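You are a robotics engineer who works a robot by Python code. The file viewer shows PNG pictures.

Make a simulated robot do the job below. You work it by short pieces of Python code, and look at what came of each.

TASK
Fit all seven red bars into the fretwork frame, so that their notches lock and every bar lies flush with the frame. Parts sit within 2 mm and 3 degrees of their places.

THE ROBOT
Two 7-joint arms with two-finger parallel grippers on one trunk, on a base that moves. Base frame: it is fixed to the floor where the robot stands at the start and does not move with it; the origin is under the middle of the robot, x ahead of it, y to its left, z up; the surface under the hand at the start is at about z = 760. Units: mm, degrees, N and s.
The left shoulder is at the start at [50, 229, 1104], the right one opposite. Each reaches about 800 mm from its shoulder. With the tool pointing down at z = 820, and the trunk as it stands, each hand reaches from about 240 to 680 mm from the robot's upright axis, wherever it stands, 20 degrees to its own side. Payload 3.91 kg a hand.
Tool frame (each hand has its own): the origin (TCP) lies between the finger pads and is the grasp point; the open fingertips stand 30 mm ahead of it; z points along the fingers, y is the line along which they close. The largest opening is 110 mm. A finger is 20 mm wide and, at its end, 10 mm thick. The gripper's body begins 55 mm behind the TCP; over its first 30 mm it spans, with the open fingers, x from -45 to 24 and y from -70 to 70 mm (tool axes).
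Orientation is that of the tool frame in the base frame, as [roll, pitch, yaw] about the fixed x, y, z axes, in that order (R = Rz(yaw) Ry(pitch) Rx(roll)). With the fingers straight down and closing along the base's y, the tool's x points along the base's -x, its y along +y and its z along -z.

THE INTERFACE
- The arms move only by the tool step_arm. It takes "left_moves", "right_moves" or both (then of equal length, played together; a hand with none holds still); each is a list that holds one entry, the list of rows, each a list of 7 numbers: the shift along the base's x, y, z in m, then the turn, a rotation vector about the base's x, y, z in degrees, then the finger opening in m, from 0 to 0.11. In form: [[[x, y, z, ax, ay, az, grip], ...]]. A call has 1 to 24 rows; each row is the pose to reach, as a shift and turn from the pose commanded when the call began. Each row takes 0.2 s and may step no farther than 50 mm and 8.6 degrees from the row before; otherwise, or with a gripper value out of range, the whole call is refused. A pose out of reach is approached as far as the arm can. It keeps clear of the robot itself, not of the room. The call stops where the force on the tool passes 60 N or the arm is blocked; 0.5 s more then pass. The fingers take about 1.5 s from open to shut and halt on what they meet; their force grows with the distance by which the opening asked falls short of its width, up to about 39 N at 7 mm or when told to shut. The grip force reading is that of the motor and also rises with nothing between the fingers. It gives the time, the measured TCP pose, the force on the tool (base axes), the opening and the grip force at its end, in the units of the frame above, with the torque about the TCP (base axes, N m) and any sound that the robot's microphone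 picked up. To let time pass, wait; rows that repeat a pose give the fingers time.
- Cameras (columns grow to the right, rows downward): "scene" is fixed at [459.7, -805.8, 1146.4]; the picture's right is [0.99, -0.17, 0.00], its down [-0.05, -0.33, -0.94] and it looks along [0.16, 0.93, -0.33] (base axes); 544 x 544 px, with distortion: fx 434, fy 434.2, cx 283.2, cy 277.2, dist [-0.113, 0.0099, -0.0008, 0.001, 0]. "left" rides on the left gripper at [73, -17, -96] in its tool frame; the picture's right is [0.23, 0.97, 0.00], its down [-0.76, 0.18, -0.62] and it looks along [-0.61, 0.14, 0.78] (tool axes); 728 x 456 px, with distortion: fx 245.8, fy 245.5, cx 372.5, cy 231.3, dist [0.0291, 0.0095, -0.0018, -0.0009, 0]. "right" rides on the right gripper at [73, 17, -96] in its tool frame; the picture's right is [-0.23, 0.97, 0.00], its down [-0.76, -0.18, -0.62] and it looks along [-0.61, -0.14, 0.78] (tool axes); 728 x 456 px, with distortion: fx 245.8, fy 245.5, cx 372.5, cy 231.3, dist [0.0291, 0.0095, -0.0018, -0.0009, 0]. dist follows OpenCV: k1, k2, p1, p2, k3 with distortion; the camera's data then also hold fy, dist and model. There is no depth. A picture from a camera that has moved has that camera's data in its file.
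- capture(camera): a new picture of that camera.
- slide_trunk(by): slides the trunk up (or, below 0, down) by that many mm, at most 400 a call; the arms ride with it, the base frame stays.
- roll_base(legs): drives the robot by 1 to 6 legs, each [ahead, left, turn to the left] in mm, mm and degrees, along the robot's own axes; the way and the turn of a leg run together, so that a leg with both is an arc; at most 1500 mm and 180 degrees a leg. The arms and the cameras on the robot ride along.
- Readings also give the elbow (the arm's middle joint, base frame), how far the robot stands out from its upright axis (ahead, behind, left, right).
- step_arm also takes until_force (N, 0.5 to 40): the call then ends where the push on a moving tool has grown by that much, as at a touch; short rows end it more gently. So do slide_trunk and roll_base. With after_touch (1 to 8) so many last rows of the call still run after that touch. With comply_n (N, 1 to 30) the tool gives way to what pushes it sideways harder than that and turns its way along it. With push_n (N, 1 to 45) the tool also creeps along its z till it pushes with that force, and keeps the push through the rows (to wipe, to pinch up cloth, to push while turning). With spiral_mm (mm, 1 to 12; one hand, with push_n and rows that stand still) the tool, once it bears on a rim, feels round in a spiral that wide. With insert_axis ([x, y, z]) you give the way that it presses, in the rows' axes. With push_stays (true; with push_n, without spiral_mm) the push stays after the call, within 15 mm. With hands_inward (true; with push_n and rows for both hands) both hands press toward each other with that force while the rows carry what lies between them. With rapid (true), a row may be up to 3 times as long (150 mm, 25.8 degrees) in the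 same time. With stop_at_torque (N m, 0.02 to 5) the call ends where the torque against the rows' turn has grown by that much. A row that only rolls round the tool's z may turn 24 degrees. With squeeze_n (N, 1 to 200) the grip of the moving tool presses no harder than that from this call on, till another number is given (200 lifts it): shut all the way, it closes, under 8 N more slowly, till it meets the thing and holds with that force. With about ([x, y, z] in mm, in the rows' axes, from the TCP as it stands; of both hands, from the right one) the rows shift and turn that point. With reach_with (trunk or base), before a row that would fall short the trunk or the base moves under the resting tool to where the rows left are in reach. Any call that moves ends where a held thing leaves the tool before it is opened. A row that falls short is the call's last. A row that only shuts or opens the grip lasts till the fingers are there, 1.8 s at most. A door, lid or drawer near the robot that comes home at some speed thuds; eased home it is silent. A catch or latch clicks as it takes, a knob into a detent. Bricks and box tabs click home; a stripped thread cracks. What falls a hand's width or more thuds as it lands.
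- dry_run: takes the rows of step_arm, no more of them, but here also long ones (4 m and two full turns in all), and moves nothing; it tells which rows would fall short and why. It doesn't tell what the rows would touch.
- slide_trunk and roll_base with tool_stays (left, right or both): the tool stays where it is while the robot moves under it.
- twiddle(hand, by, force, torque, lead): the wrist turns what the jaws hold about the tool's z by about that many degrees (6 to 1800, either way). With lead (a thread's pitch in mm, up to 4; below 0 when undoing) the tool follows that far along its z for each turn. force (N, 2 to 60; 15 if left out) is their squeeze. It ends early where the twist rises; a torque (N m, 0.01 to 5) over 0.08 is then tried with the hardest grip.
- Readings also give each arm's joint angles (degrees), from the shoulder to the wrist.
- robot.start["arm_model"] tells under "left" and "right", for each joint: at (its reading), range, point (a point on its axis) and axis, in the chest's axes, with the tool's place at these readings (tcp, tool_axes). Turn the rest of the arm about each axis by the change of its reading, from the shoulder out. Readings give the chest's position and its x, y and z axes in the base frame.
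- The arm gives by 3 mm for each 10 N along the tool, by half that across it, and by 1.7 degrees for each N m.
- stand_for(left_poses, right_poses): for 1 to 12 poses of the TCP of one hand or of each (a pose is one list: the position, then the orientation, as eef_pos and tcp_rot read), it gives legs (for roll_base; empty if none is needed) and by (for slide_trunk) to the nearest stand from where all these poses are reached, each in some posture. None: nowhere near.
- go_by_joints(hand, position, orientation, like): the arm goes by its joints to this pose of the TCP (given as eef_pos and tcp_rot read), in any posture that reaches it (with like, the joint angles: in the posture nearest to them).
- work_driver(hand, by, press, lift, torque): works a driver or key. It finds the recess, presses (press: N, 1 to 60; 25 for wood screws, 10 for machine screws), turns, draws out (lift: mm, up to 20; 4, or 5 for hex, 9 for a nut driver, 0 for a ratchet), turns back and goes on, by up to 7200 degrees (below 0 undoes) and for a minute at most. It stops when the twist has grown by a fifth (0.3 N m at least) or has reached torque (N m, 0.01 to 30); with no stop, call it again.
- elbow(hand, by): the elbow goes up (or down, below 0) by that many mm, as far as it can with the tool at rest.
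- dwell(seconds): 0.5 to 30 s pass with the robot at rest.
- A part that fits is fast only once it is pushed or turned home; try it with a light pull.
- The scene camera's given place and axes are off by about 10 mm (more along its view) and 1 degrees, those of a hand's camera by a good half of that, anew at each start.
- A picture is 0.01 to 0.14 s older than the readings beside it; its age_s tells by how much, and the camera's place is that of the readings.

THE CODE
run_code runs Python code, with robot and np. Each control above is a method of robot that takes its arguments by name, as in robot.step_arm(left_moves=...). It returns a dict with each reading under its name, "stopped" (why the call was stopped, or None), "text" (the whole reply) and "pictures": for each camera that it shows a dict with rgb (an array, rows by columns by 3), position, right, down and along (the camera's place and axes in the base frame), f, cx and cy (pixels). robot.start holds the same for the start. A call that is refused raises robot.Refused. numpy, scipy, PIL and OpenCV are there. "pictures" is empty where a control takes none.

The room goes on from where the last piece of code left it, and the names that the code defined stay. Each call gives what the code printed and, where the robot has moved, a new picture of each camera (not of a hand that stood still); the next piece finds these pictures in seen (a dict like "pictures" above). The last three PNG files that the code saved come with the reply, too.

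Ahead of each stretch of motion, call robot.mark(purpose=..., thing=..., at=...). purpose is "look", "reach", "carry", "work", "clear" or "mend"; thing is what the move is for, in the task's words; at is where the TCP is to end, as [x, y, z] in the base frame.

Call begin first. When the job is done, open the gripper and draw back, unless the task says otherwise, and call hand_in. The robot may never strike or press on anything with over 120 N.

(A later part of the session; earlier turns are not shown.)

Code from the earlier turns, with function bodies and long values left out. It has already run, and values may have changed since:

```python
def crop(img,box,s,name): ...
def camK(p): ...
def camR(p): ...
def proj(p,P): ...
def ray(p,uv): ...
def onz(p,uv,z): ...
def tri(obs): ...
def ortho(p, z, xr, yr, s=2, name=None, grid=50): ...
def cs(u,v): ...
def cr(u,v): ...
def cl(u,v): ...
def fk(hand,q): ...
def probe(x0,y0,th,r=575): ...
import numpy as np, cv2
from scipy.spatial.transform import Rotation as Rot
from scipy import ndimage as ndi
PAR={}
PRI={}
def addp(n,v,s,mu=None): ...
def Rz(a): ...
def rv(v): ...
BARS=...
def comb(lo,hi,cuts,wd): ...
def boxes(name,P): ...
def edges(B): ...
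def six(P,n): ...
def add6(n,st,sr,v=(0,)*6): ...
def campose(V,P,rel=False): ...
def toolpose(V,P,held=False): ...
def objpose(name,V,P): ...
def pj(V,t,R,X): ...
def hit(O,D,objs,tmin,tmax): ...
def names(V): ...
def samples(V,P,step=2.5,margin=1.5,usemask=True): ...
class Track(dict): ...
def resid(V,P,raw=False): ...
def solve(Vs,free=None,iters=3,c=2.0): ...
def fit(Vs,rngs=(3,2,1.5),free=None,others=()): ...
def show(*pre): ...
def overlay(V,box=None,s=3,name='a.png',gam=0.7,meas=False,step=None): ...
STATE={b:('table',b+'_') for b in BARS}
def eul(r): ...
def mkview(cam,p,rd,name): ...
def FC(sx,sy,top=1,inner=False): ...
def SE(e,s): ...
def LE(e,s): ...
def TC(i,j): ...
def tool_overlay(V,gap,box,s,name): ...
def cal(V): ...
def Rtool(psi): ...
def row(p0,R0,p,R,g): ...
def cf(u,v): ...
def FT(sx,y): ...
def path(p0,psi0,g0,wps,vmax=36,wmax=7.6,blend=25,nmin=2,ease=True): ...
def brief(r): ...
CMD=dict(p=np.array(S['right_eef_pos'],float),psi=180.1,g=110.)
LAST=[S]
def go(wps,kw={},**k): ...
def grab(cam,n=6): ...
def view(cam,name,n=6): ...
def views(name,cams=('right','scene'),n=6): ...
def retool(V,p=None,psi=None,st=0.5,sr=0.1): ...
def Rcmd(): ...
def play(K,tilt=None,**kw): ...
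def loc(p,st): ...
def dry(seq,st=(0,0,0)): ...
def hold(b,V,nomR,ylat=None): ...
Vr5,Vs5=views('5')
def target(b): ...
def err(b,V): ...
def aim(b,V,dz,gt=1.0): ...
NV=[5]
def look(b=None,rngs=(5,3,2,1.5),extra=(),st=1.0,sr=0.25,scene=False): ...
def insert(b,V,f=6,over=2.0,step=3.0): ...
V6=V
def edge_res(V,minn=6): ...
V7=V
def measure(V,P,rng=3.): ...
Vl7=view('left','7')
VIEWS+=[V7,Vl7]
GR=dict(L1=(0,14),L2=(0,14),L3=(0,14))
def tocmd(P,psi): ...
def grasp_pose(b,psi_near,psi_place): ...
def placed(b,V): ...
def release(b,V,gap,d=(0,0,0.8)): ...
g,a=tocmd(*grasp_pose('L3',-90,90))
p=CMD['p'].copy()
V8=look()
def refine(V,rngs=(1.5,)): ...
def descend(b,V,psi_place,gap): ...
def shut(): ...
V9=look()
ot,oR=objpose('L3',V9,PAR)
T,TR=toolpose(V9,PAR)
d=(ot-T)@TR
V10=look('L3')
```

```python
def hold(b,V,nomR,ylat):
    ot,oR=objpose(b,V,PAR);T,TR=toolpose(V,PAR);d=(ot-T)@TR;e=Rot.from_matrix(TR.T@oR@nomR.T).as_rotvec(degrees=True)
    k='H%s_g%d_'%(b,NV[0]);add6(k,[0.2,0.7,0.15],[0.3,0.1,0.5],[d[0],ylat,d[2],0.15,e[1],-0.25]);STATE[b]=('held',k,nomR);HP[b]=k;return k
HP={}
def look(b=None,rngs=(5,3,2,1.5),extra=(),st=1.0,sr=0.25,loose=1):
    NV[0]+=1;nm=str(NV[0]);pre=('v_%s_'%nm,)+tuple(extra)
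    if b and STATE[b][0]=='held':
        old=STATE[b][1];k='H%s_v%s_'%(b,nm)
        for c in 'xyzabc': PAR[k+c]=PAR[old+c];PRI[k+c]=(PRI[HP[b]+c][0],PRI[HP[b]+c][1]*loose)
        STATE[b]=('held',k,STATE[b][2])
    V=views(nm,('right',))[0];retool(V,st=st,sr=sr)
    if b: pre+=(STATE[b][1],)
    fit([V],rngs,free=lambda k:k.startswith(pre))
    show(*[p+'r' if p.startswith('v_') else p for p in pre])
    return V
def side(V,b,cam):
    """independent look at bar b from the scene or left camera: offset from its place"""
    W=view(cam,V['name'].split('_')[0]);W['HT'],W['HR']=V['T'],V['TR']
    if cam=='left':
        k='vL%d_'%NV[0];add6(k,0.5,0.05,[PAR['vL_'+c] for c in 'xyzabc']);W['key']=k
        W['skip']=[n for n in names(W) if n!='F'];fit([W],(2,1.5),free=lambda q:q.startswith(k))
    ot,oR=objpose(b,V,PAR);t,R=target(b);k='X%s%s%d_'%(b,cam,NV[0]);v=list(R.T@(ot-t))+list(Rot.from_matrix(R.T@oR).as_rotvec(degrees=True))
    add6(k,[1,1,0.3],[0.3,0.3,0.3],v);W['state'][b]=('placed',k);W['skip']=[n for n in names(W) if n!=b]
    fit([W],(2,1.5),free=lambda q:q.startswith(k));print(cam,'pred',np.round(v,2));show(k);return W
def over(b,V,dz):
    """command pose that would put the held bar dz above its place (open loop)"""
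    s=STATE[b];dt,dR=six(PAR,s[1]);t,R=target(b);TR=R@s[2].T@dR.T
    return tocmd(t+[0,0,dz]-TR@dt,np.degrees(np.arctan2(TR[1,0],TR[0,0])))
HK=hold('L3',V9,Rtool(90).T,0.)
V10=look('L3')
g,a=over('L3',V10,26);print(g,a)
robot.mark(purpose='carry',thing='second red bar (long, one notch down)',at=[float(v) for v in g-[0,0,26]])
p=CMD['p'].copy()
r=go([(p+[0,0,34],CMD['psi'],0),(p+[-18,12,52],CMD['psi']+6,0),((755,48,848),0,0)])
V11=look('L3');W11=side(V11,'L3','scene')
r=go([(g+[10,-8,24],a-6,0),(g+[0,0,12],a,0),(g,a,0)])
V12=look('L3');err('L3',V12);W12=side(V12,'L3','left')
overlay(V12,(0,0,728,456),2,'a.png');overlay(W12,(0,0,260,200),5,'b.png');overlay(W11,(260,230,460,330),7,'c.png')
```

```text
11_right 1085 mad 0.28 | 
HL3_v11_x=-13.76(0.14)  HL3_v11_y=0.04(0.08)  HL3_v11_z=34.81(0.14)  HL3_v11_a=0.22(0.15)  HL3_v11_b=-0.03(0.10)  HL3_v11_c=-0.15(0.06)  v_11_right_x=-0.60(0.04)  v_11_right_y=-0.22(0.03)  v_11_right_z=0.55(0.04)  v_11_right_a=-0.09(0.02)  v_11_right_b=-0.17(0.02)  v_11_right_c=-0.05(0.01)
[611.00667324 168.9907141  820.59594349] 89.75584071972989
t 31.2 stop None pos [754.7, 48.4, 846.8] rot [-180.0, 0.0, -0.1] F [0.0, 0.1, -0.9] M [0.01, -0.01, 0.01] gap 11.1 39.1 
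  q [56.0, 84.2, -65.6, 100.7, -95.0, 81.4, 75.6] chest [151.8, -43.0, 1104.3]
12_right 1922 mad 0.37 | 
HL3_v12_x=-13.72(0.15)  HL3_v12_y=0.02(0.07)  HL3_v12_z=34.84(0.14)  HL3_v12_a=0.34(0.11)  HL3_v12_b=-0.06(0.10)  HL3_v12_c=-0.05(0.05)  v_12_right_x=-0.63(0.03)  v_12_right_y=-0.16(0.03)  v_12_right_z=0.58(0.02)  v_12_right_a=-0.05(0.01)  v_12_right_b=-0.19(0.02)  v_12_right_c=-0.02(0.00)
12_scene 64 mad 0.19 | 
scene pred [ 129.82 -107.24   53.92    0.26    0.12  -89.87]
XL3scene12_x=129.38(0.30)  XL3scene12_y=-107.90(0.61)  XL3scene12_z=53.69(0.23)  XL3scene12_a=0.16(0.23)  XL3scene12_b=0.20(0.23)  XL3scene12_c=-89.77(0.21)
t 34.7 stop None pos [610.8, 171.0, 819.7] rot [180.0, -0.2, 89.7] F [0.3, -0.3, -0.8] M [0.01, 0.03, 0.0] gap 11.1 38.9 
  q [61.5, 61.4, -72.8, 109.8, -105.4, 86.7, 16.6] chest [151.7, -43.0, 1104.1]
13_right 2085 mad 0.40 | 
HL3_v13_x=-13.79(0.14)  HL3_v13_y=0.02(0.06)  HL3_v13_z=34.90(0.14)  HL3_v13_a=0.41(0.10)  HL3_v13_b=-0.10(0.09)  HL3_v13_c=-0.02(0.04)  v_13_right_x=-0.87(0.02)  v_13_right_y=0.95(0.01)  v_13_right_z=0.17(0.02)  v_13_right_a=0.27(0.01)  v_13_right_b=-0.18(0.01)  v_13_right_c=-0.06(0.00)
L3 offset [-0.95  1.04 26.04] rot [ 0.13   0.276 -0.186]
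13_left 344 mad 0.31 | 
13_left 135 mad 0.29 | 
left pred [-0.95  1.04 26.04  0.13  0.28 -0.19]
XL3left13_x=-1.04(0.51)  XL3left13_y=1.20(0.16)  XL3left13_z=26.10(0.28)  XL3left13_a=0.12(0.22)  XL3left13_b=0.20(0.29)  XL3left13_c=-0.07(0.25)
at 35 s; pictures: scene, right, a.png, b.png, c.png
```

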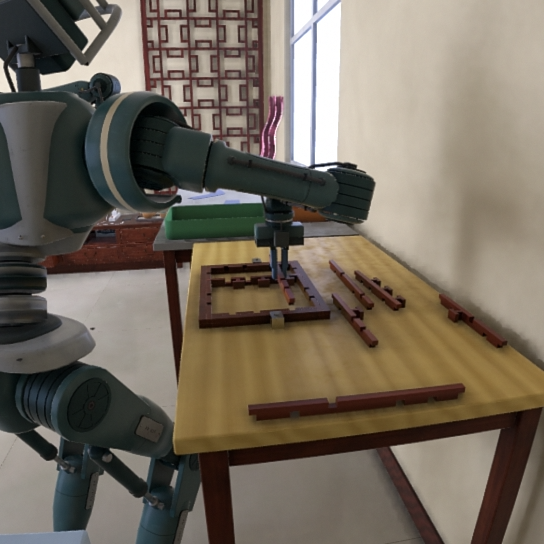

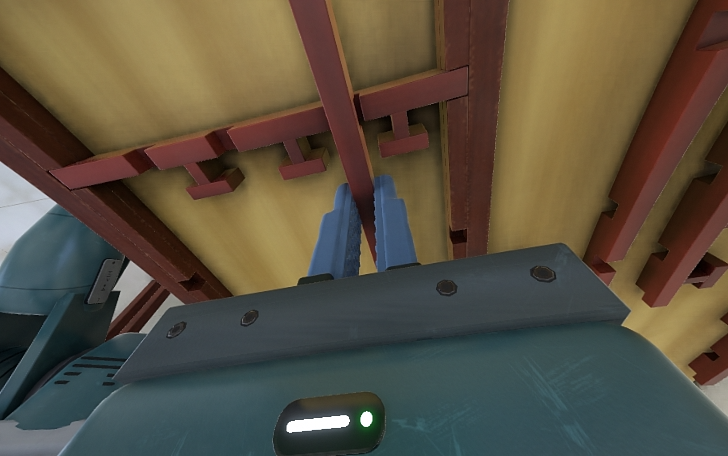

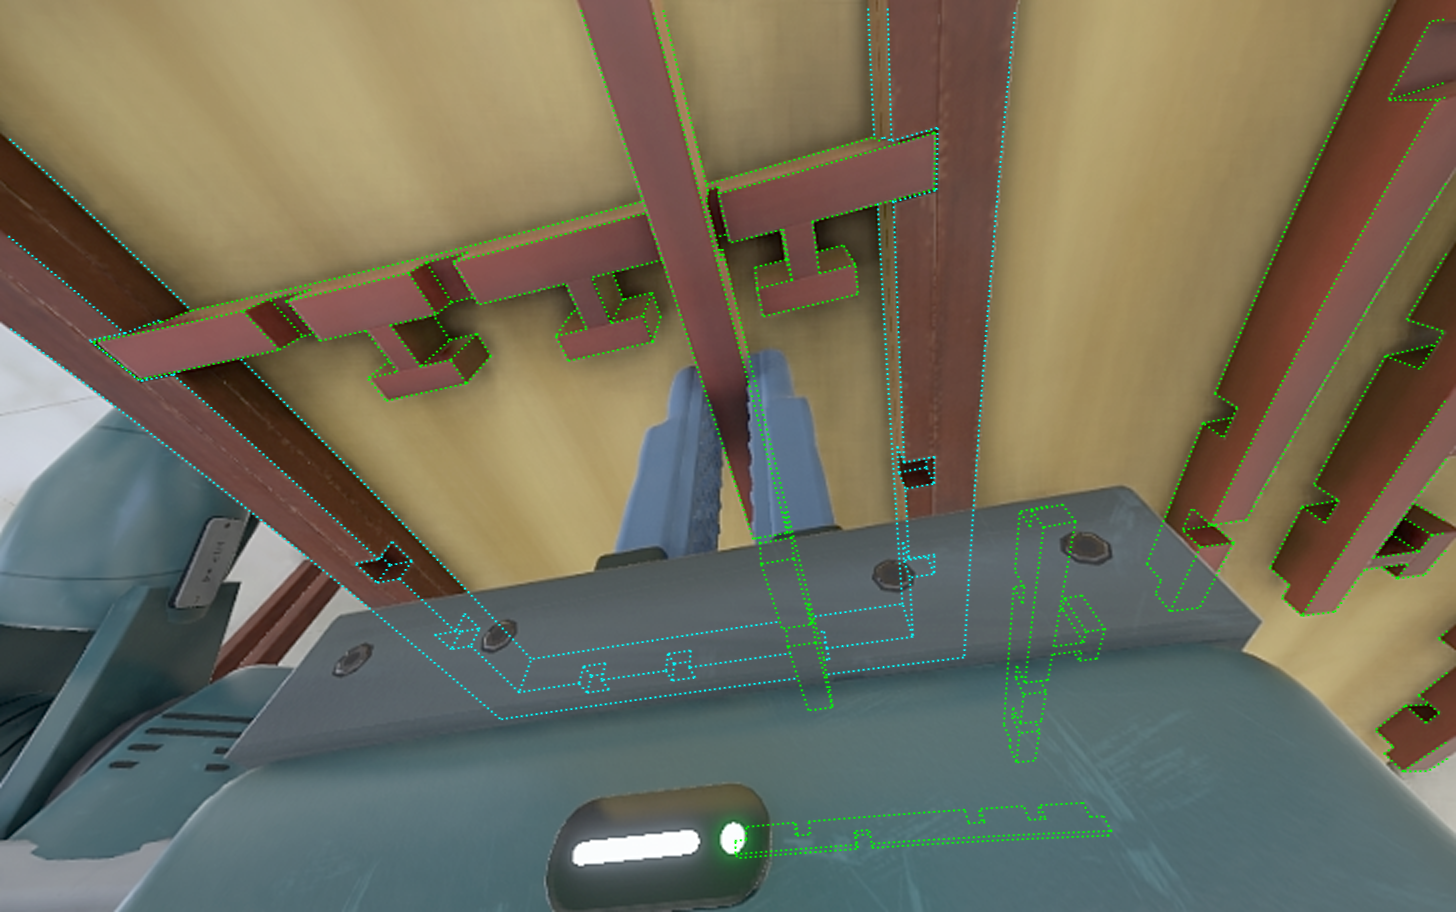

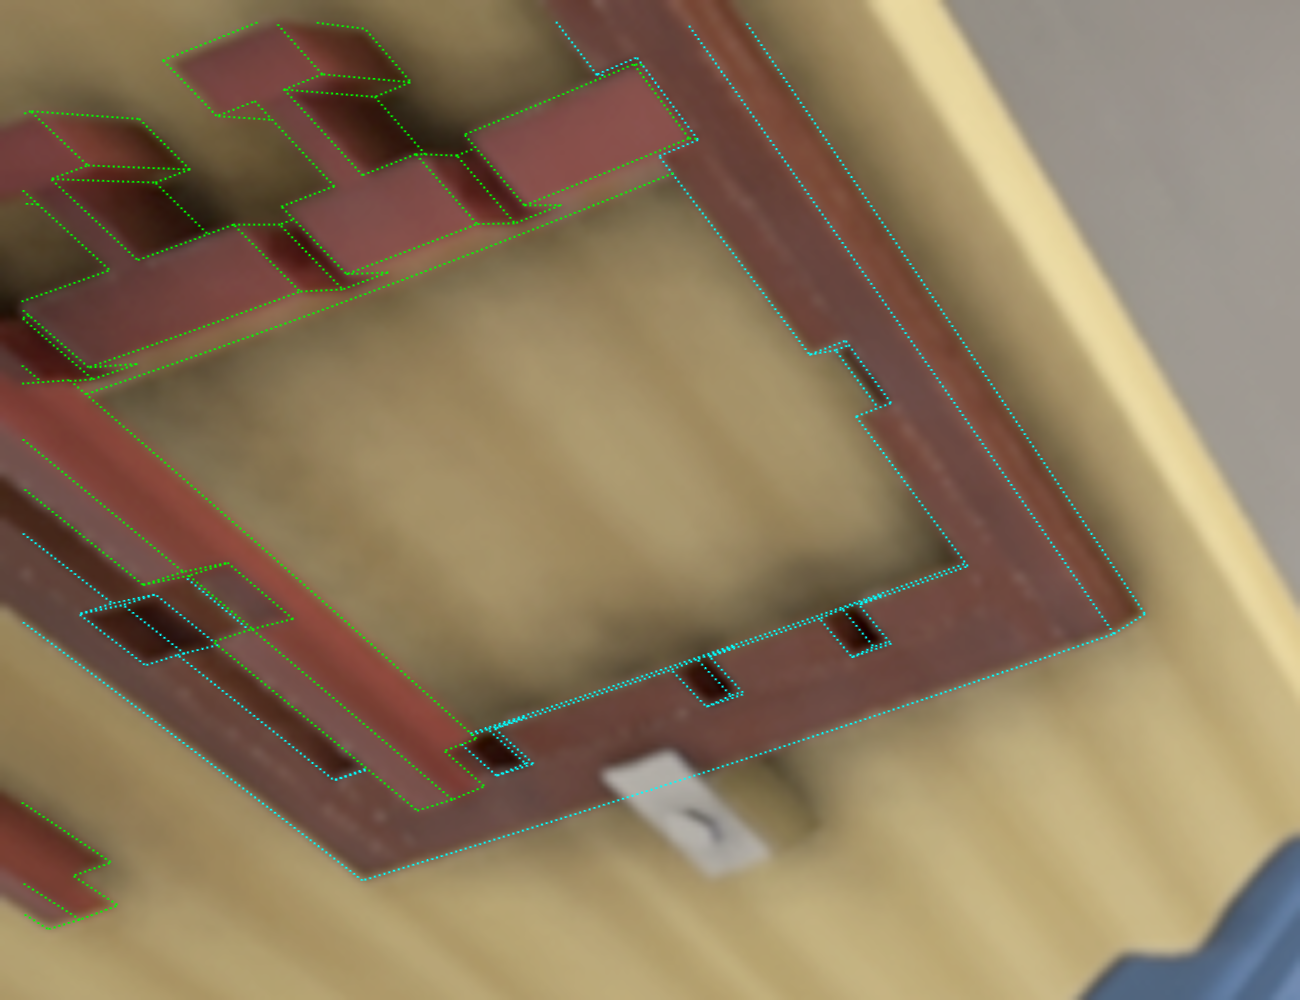

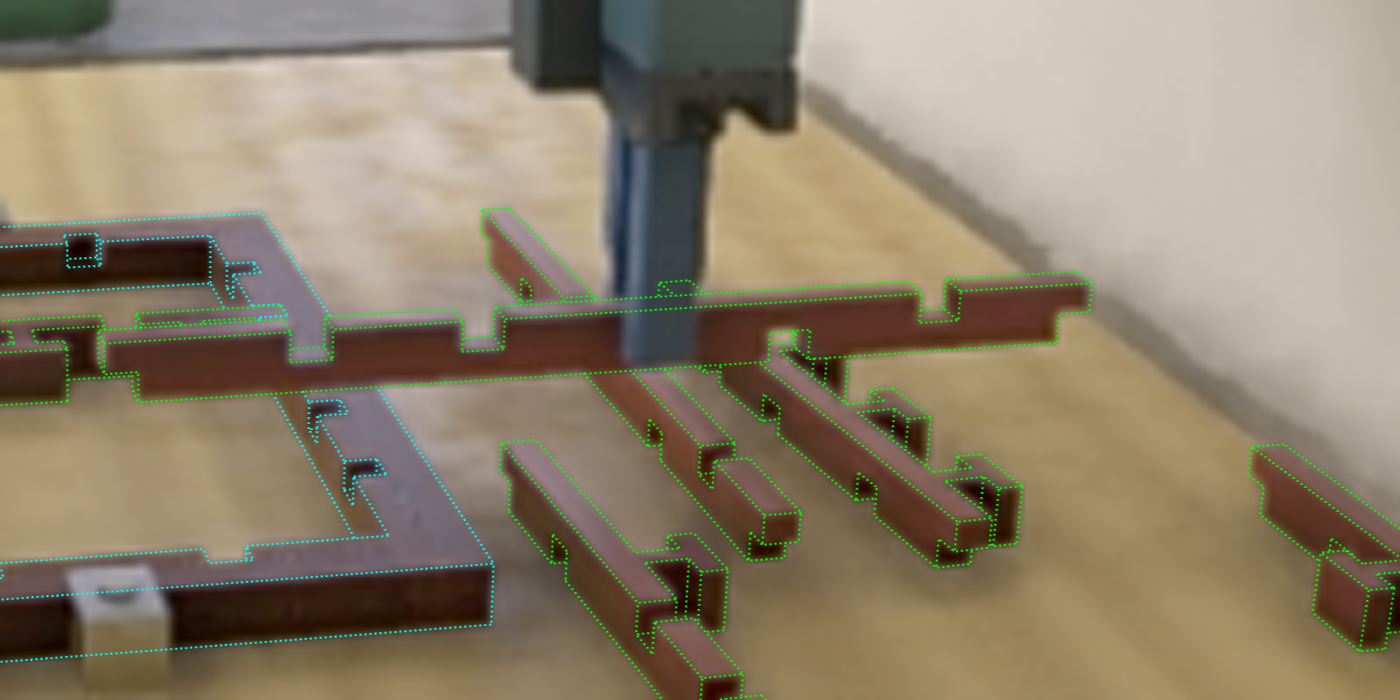

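```python
VIEWS.append(V11);refine(V12);show('PS1',STATE['L3'][1],'L2_','S2_','cam_r','w','h');err('L3',V12)
def lower(b,V,dz=12.5,gt=0.7,d=(0,0)):
    p,a,tl=aim(b,V,dz,gt);p[:2]+=d;z0=CMD['p'][2]
    return play(np.array([[p[0],p[1],z0+(p[2]-z0)*s,a,0,tl[0],tl[1]] for s in (0.1,0.3,0.65,1)]),until_force=5)
r=lower('L3',V12)
V13=look('L3');err('L3',V13);W13=side(V13,'L3','left');W13s=side(V13,'L3','scene')
overlay(V13,(230,0,480,300),4,'a.png');overlay(W13s,(250,250,330,330),12,'b.png',step=1)
```

```text
13_right 2085 mad 0.31 | 
h=19.63(0.02)  w=11.79(0.01)  cam_right_x=1.94(0.20)  cam_right_y=2.94(0.19)  cam_right_z=-1.53(0.24)  cam_right_a=0.29(0.04)  cam_right_b=0.50(0.05)  cam_right_c=0.21(0.06)  S2_x=830.23(0.44)  S2_y=103.02(0.46)  S2_a=-85.59(0.06)  L2_x=781.48(0.49)  L2_y=160.65(0.42)  L2_a=180.54(0.06)  PS1_x=0.28(0.04)  PS1_y=0.08(0.05)  PS1_z=-0.09(0.03)  PS1_a=-0.10(0.08)  PS1_b=0.01(0.02)  PS1_c=-0.08(0.01)  HL3_v13_x=-13.80(0.16)  HL3_v13_y=0.01(0.17)  HL3_v13_z=34.94(0.14)  HL3_v13_a=0.44(0.11)  HL3_v13_b=-0.12(0.10)  HL3_v13_c=-0.04(0.08)
L3 offset [-0.86  1.25 26.18] rot [ 0.053  0.333 -0.215]
t 35.9 stop None pos [612.2, 170.0, 805.2] rot [180.0, 0.3, 90.3] F [-0.8, -0.2, -0.6] M [0.02, -0.01, -0.01] gap 11.1 39.2 
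  q [60.2, 60.9, -73.5, 108.7, -106.4, 85.5, 15.6] chest [151.8, -43.0, 1104.1]
14_right 1928 mad 0.33 | 
HL3_v14_x=-13.81(0.20)  HL3_v14_y=-0.02(0.06)  HL3_v14_z=34.93(0.14)  HL3_v14_a=0.44(0.10)  HL3_v14_b=-0.13(0.10)  HL3_v14_c=0.00(0.04)  v_14_right_x=-0.17(0.02)  v_14_right_y=1.07(0.01)  v_14_right_z=-0.45(0.01)  v_14_right_a=-0.29(0.01)  v_14_right_b=0.19(0.01)  v_14_right_c=0.18(0.00)
L3 offset [ 0.28 -0.38 12.25] rot [-0.492  0.405  0.214]
14_left 369 mad 0.25 | 
14_left 145 mad 0.19 | 
left pred [ 0.28 -0.38 12.25 -0.49  0.4   0.21]
XL3left14_x=-0.08(0.49)  XL3left14_y=-0.19(0.33)  XL3left14_z=12.22(0.29)  XL3left14_a=-0.51(0.22)  XL3left14_b=0.34(0.29)  XL3left14_c=0.24(0.25)
14_scene 23 mad 0.39 | 
scene pred [ 0.28 -0.38 12.25 -0.49  0.4   0.21]
XL3scene14_x=0.54(0.50)  XL3scene14_y=-0.52(0.91)  XL3scene14_z=12.23(0.29)  XL3scene14_a=-0.38(0.18)  XL3scene14_b=0.38(0.30)  XL3scene14_c=0.20(0.21)
at 36 s; pictures: scene, right, a.png, b.png
```

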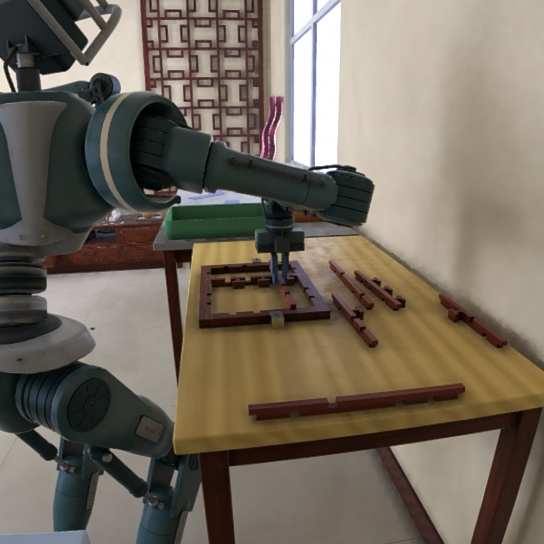

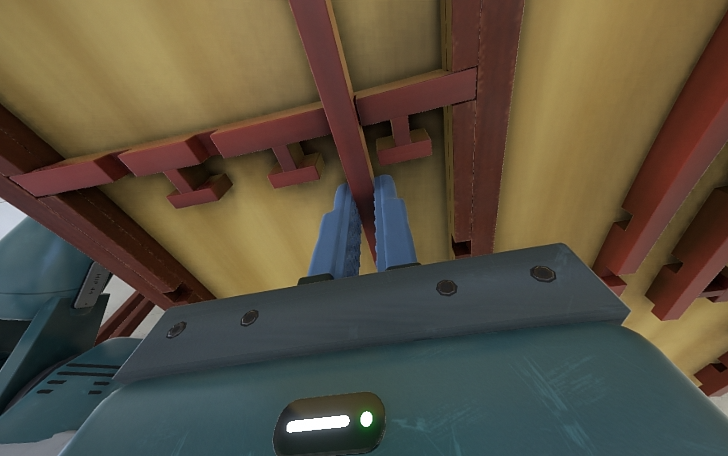

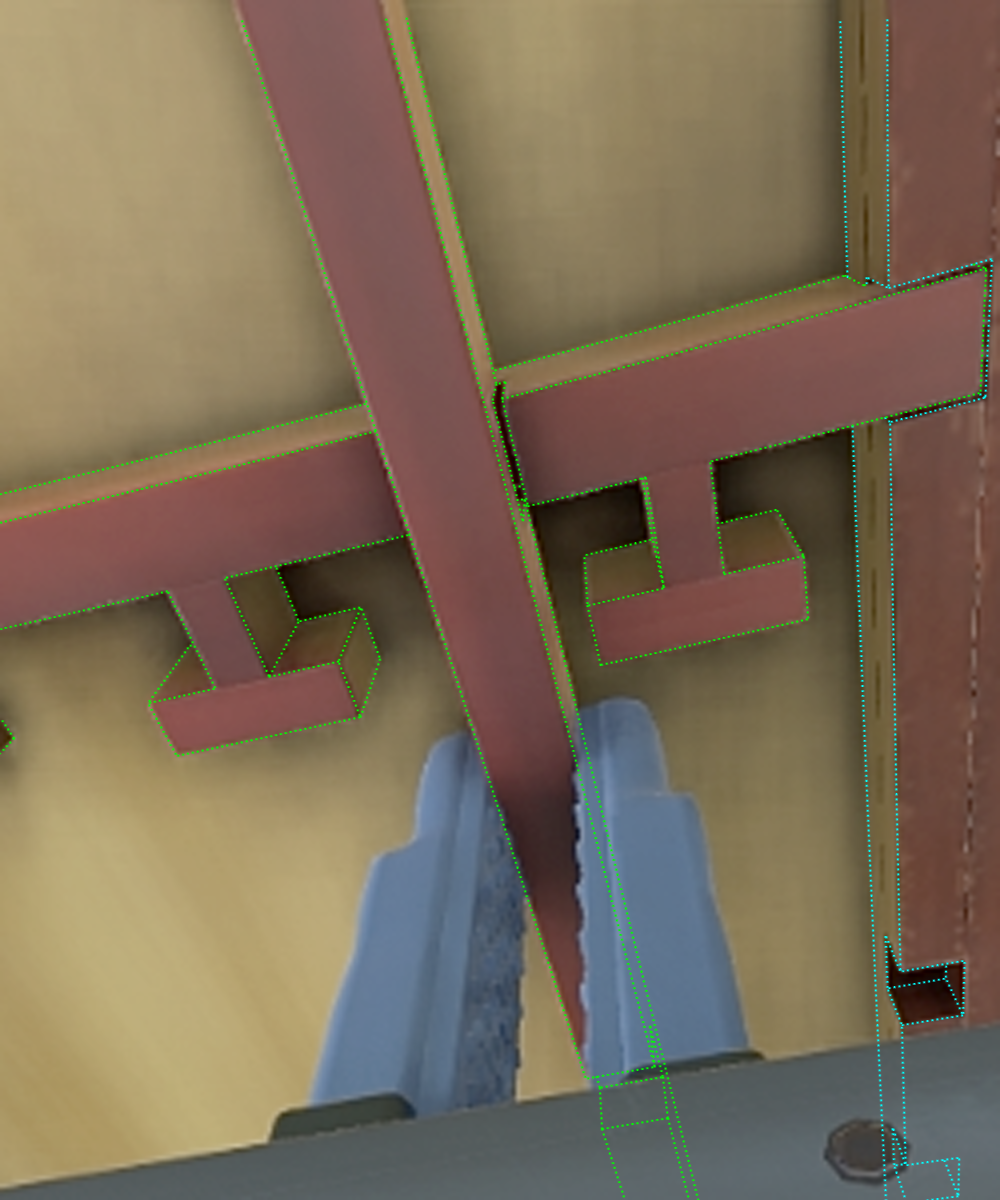

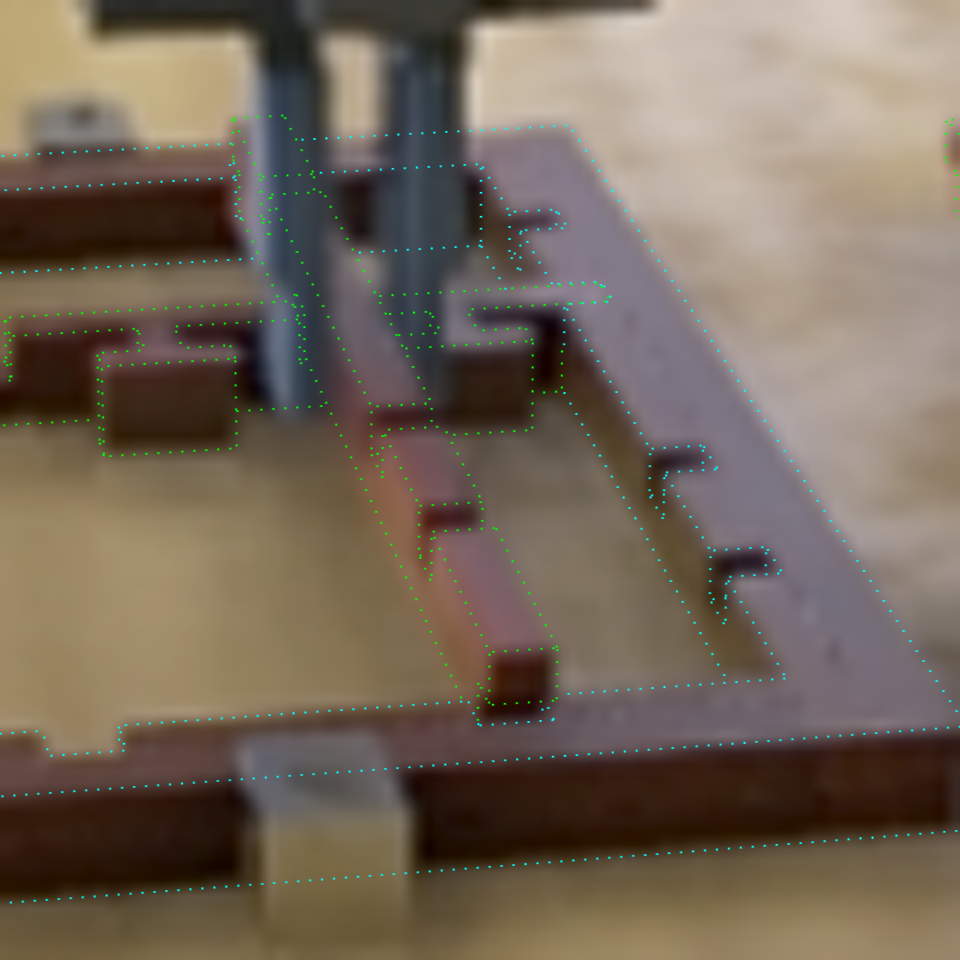

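```python
def insert(b,V,f=6,over=1.8,gt=0.6,d=(0,0),da=0):
    p,a,tl=aim(b,V,-over,gt);p[:2]+=d;a+=da;z0=CMD['p'][2];zr=LAST[0]['right_eef_pos'][2]
    n=int(np.ceil((z0-5-p[2])/3.2));zs=np.r_[z0-1,z0-3,np.linspace(z0-5,p[2],n+1)]
    robot.mark(purpose='work',thing='red bar, pressed into its notches in the fretwork frame',at=[float(v) for v in p+[0,0,over]])
    r=play(np.array([[p[0],p[1],z,a,0,tl[0],tl[1]] for z in zs]),until_force=f)
    if r['stopped']: CMD['p'][2]=z0+r['right_eef_pos'][2]-zr
    print([l for l in r['text'].split('\n') if 'sound' in l or 'click' in l])
    return r
r=insert('L3',V13,d=(0.0,-0.05))
V14=look('L3',loose=2);err('L3',V14);W14=side(V14,'L3','left')
overlay(V14,(0,0,728,300),2,'a.png');crop(W14['rgb'],(0,0,260,200),5,'b.png');crop(grab('scene')['rgb'],(190,230,350,340),8,'c.png')
```

```text
t 37.4 stop None pos [612.0, 169.9, 793.0] rot [179.6, -0.1, 90.2] F [-0.2, -0.4, 4.2] M [0.02, 0.02, -0.05] gap 11.1 39.1 
  q [58.9, 60.6, -74.2, 108.3, -108.3, 83.8, 16.0] chest [151.4, -43.2, 1104.3]
[]
15_right 1828 mad 0.35 | 
HL3_v15_x=-13.56(0.20)  HL3_v15_y=-0.02(0.08)  HL3_v15_z=34.81(0.25)  HL3_v15_a=0.48(0.17)  HL3_v15_b=-0.08(0.18)  HL3_v15_c=0.08(0.06)  v_15_right_x=-0.15(0.01)  v_15_right_y=1.05(0.01)  v_15_right_z=1.69(0.01)  v_15_right_a=-0.26(0.01)  v_15_right_b=-0.09(0.01)  v_15_right_c=0.36(0.00)
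L3 offset [0.23 0.2  0.45] rot [-0.107 -0.076  0.105]
15_left 378 mad 0.27 | 
15_left 131 mad 0.34 | 
left pred [ 0.23  0.2   0.45 -0.11 -0.08  0.11]
XL3left15_x=-0.57(0.54)  XL3left15_y=-0.01(0.28)  XL3left15_z=0.40(0.29)  XL3left15_a=-0.06(0.23)  XL3left15_b=-0.21(0.29)  XL3left15_c=0.10(0.25)
at 37 s; pictures: scene, right, a.png, b.png, c.png
```

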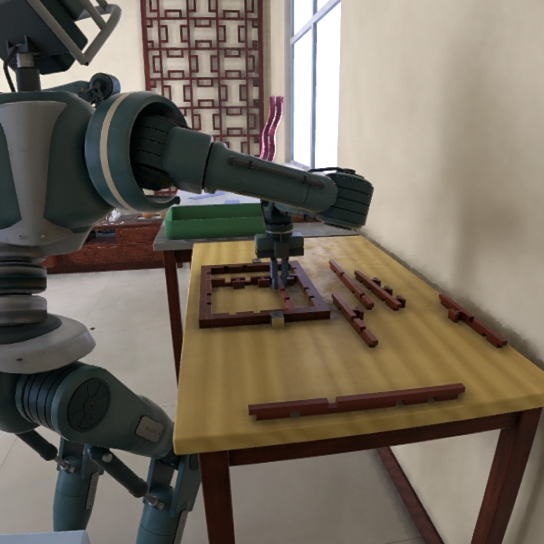

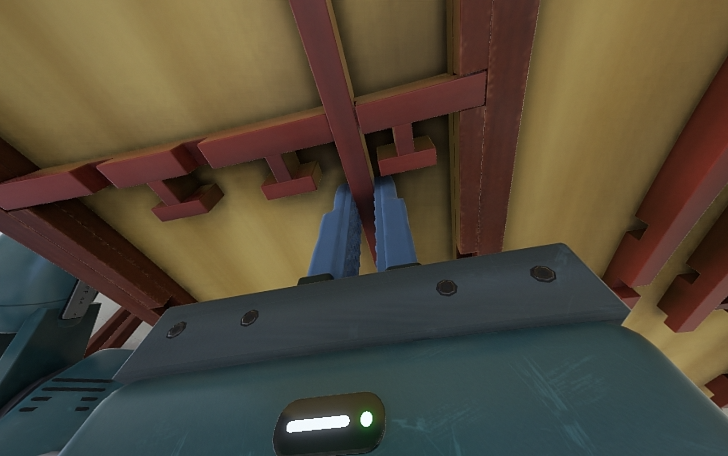

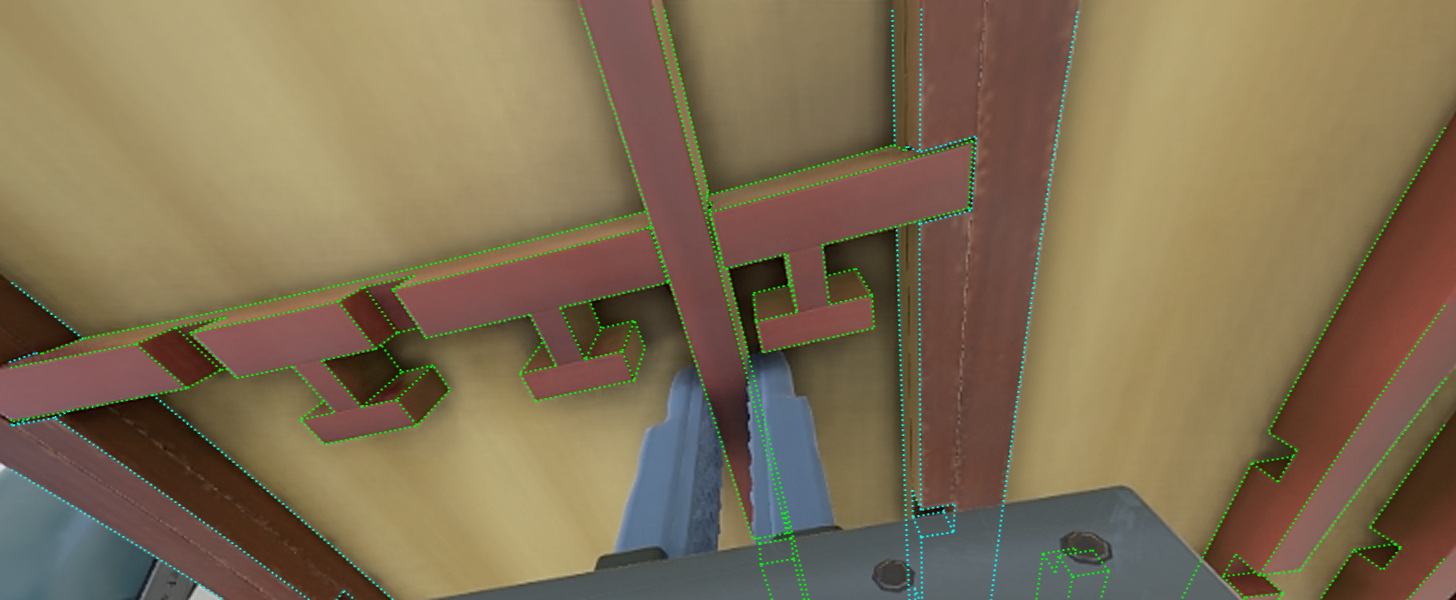

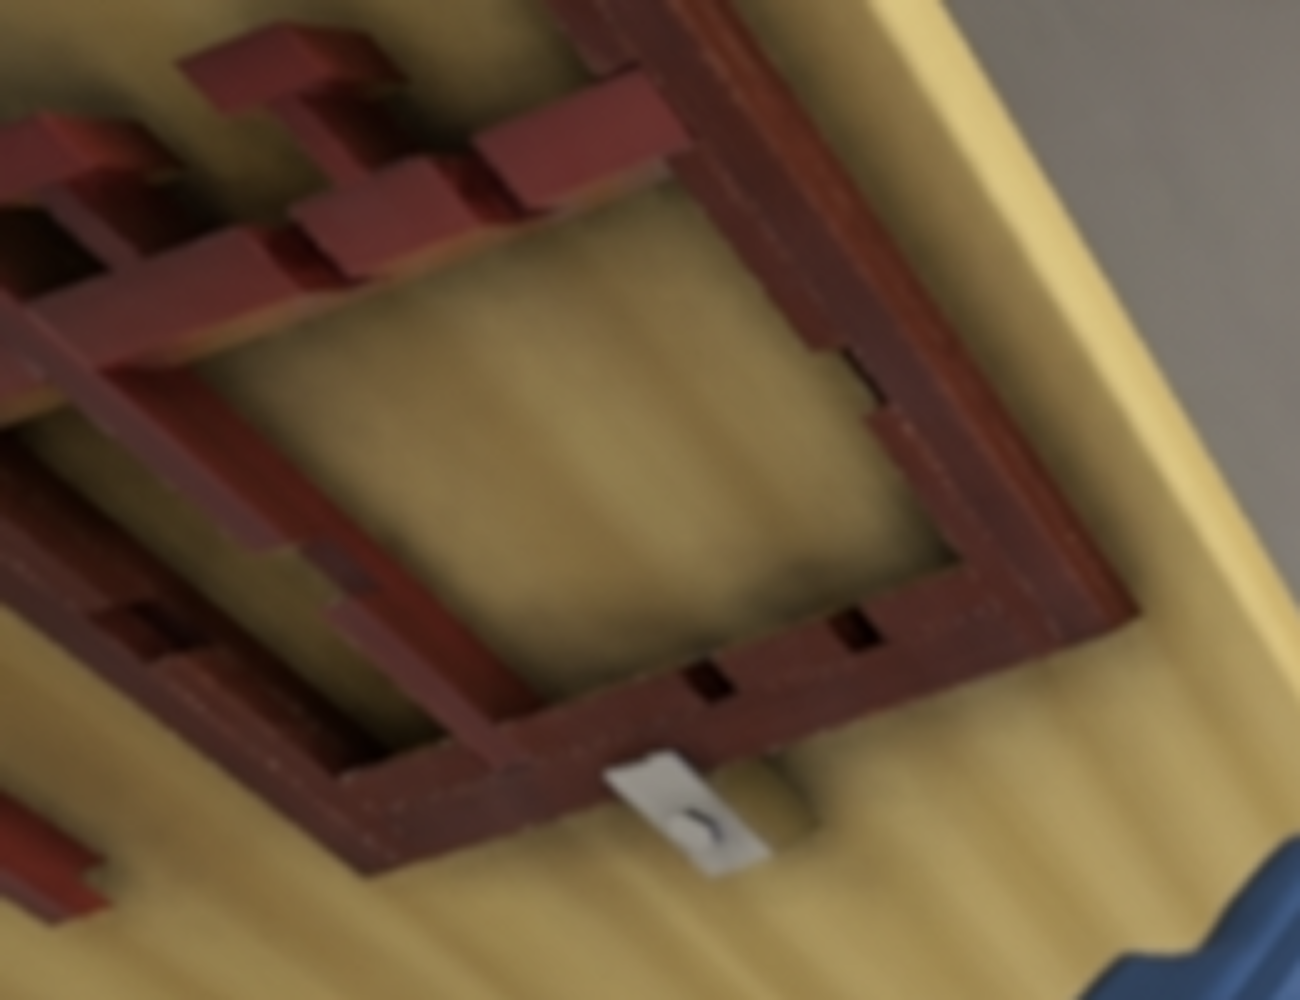

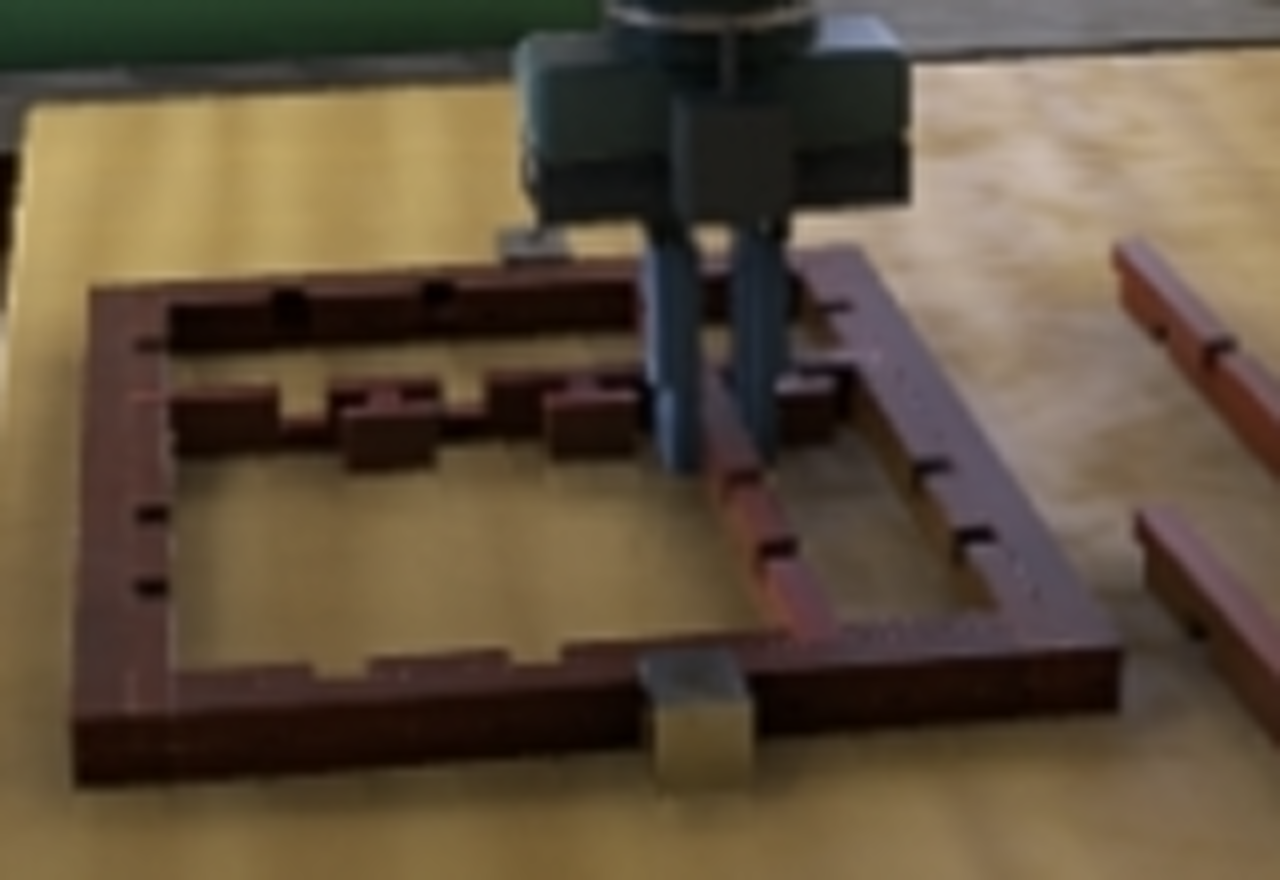

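```python
GR.update(S3=(21,-10.9),S2=(21,10.9))
release('L3',V14,22,(0,0,0))
g,a=tocmd(*grasp_pose('S3',90,0));print(g,a)
robot.mark(purpose='reach',thing='third red bar (short, one stub, two notches up)',at=[float(v) for v in g])
p=CMD['p'].copy()
r=go([(p+[0,0,33],CMD['psi'],22),(p+[10,-14,55],CMD['psi'],26),(g+[-14,20,55],a,50),(g+[0,0,34],a,50)],dict(tilt=(0,0)))
V15=look();refine(V15);show('S3_','PL3')
overlay(V15,(0,0,728,456),2,'a.png')
```

```text
L3 offset [0.23 0.2  0.45] rot [-0.107 -0.076  0.105]
t 38.4 stop None pos [612.0, 169.8, 792.9] rot [179.7, 0.0, 90.1] F [-0.1, 0.0, 0.3] M [-0.02, -0.03, -0.02] gap 22.2 0.0 
  q [58.9, 60.7, -74.2, 108.4, -108.3, 83.8, 16.0] chest [151.7, -43.0, 1104.1]
[735.29137579 -23.73470264 793.29625784] 92.13917157401056
t 40.8 stop None pos [735.4, -23.6, 825.3] rot [180.0, 0.2, 92.2] F [-0.1, 0.0, 0.6] M [-0.03, 0.03, 0.03] gap 49.4 0.0 
  q [52.6, 97.4, -73.0, 109.8, -92.7, 69.7, -19.1] chest [151.7, -43.0, 1104.1]
16_right 1874 mad 0.40 | 
v_16_right_x=-0.50(0.02)  v_16_right_y=0.63(0.02)  v_16_right_z=0.33(0.02)  v_16_right_a=-0.10(0.02)  v_16_right_b=-0.02(0.01)  v_16_right_c=0.07(0.00)
16_right 1877 mad 0.36 | 
S3_x=724.84(0.32)  S3_y=-44.21(0.36)  S3_a=92.48(0.06)  PL3_x=-0.11(0.35)  PL3_y=-0.16(0.07)  PL3_z=-0.42(0.38)  PL3_a=0.33(0.17)  PL3_b=-1.03(0.17)  PL3_c=-0.14(0.16)
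at 41 s; pictures: scene, right, a.png
```

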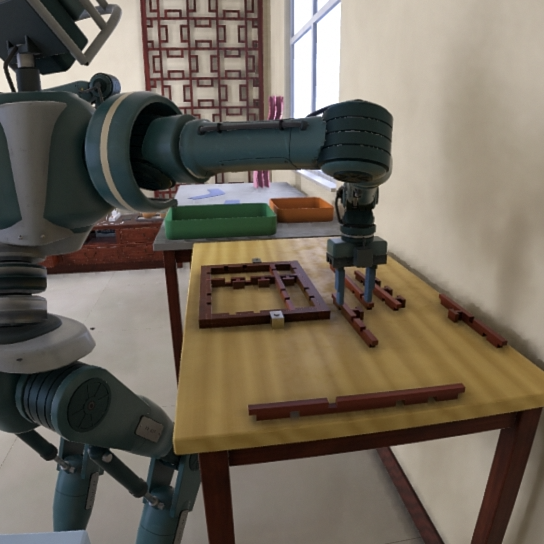

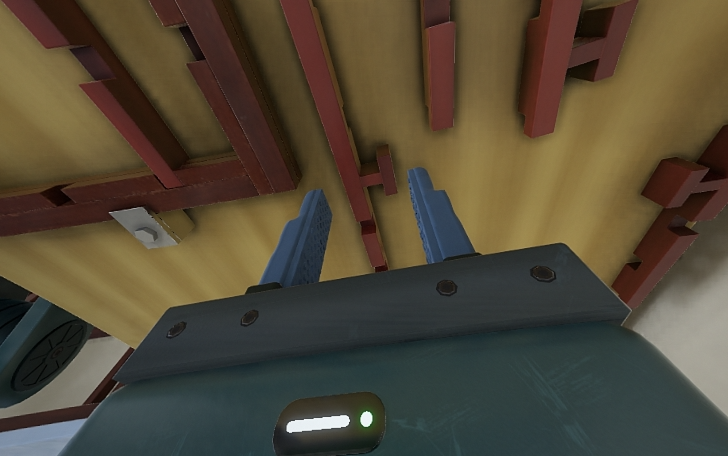

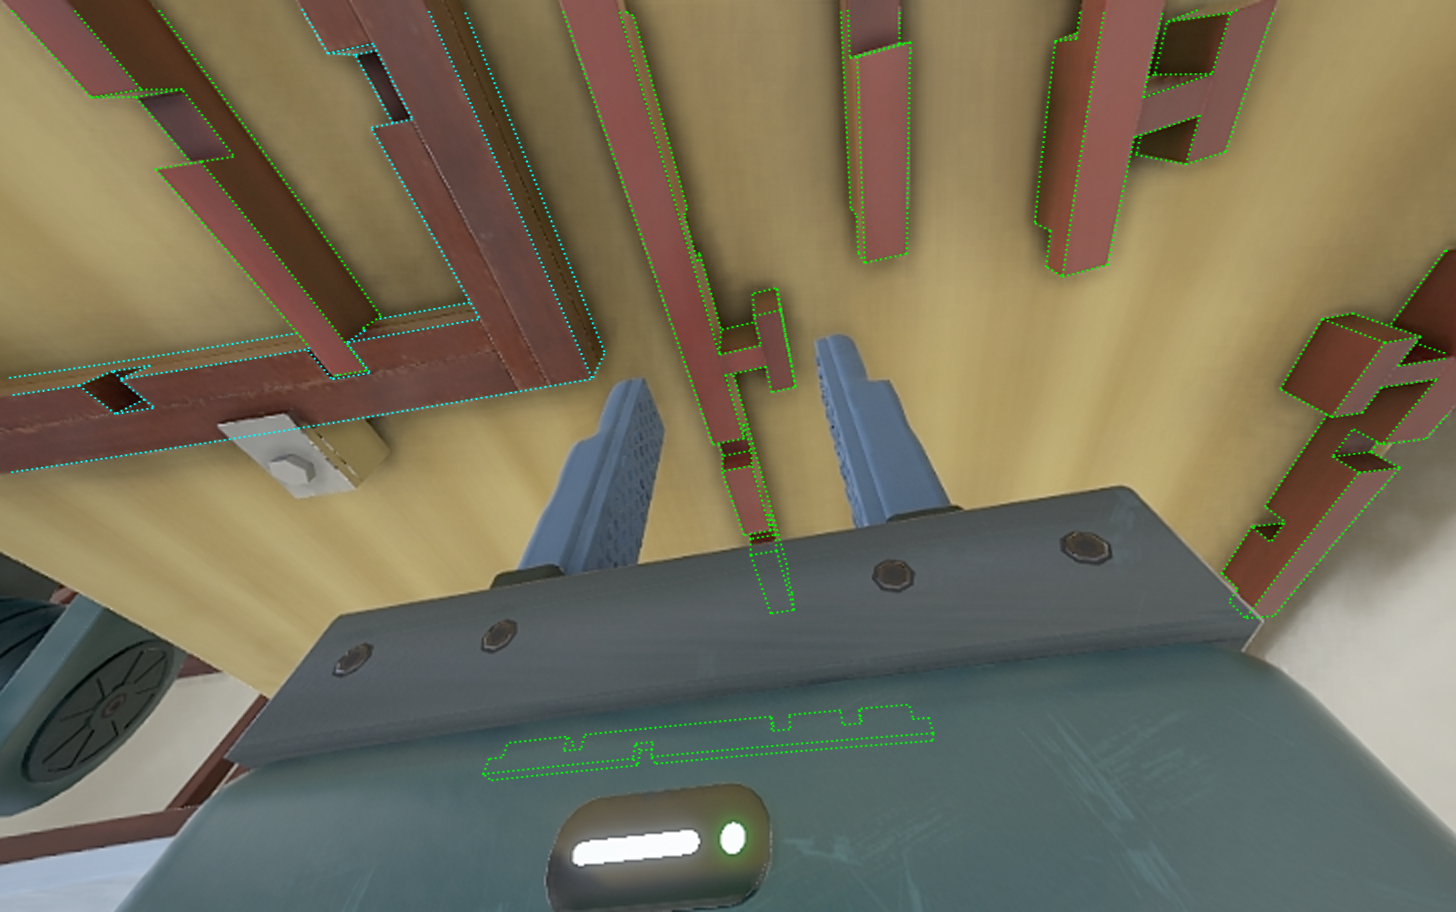

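```python
def flat(b):
    k='P%s_'%b
    for c,s in (('z',0.1),('a',0.03),('b',0.03)): PAR[k+c]=0;PRI[k+c]=(0,s)
flat('S1');flat('L3')
def placed(b,V):
    e,r=err(b,V);k='P%s_'%b;add6(k,[0.4,0.4,0.1],[0.03,0.03,0.2],[e[0]*.7,e[1]*.7,0,0,0,r[2]*.7]);STATE[b]=('placed',k)
def pick(b,V,psi_place,gap,ylat):
    descend(b,V,psi_place,gap)
    W=look();refine(W)
    ot,oR=objpose(b,W,PAR);T,TR=toolpose(W,PAR);d=(ot-T)@TR;print(d,Rot.from_matrix(TR.T@oR@Rtool(psi_place)).as_rotvec(degrees=True))
    overlay(W,(0,0,728,456),2,'a.png')
    assert abs(d[1]-ylat)<2 and np.median(np.abs(resid(W,PAR,True)))<0.4
    r=shut();assert r['right_finger_gap']>8
    hold(b,W,Rtool(psi_place).T,ylat);return W
V16=pick('S3',V15,0,50,-10.9)
g,a=over('S3',V16,25);print(g,a)
robot.mark(purpose='carry',thing='third red bar (short, one stub, two notches up)',at=[float(v) for v in g-[0,0,25]])
p=CMD['p'].copy()
r=go([(p+[0,0,34],CMD['psi'],0),(p+[-14,7,50],CMD['psi']-6,0),(g+[10,-5,24],a+6,0),(g+[0,0,12],a,0),(g,a,0)])
V17=look('S3');refine(V17);show('PL3','PS1');err('S3',V17)
overlay(V17,(0,0,728,456),2,'b.png')
```

```text
corr [  0.57  -0.47 -34.14] -0.09
t 42.1 stop None pos [736.8, -23.7, 791.6] rot [180.0, 0.2, 92.2] F [-0.8, -0.3, -0.7] M [0.0, 0.01, 0.02] gap 49.4 0.1 
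  q [49.6, 94.9, -75.6, 107.4, -95.0, 64.5, -18.7] chest [151.7, -43.0, 1104.1]
17_right 1841 mad 0.38 | 
v_17_right_x=0.15(0.01)  v_17_right_y=0.18(0.01)  v_17_right_z=0.10(0.01)  v_17_right_a=-0.18(0.01)  v_17_right_b=0.03(0.01)  v_17_right_c=0.17(0.00)
17_right 1846 mad 0.35 | 
[-20.60840007 -11.44323659  33.96217346] [ 0.04692696  0.143331   -0.17531822]
t 42.8 stop None pos [736.6, -23.2, 791.4] rot [179.9, 0.2, 92.3] F [0.1, -0.5, 1.0] M [-0.02, -0.03, 0.04] gap 32.5 39.0 
  q [49.6, 94.8, -75.6, 107.4, -95.1, 64.5, -18.6] chest [151.7, -43.0, 1104.1]
[573.81627301  48.24064531 818.16471463] -0.33277449621280186
t 46.4 stop None pos [574.8, 49.8, 814.8] rot [180.0, 0.0, -0.2] F [0.3, -0.5, -0.4] M [-0.01, -0.03, 0.03] gap 32.5 38.9 
  q [53.8, 83.1, -75.4, 133.5, -108.0, 77.5, 111.4] chest [151.8, -43.0, 1104.7]
18_right 2003 mad 0.42 | 
HS3_v18_x=-21.02(0.07)  HS3_v18_y=-11.02(0.04)  HS3_v18_z=33.77(0.09)  HS3_v18_a=0.42(0.10)  HS3_v18_b=0.09(0.08)  HS3_v18_c=-0.11(0.03)  v_18_right_x=0.33(0.02)  v_18_right_y=-0.37(0.02)  v_18_right_z=-1.47(0.04)  v_18_right_a=-0.04(0.01)  v_18_right_b=-0.11(0.02)  v_18_right_c=-0.00(0.01)
18_right 2002 mad 0.38 | 
PS1_x=0.23(0.03)  PS1_y=0.06(0.04)  PS1_z=-0.15(0.02)  PS1_a=0.01(0.03)  PS1_b=0.01(0.01)  PS1_c=-0.08(0.01)  PL3_x=0.35(0.03)  PL3_y=-0.34(0.03)  PL3_z=0.18(0.04)  PL3_a=-0.07(0.02)  PL3_b=-0.02(0.03)  PL3_c=0.13(0.02)
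S3 offset [ 0.28 -0.3  23.66] rot [ 0.373 -0.111 -0.06 ]
at 46 s; pictures: scene, right, a.png, b.png
```

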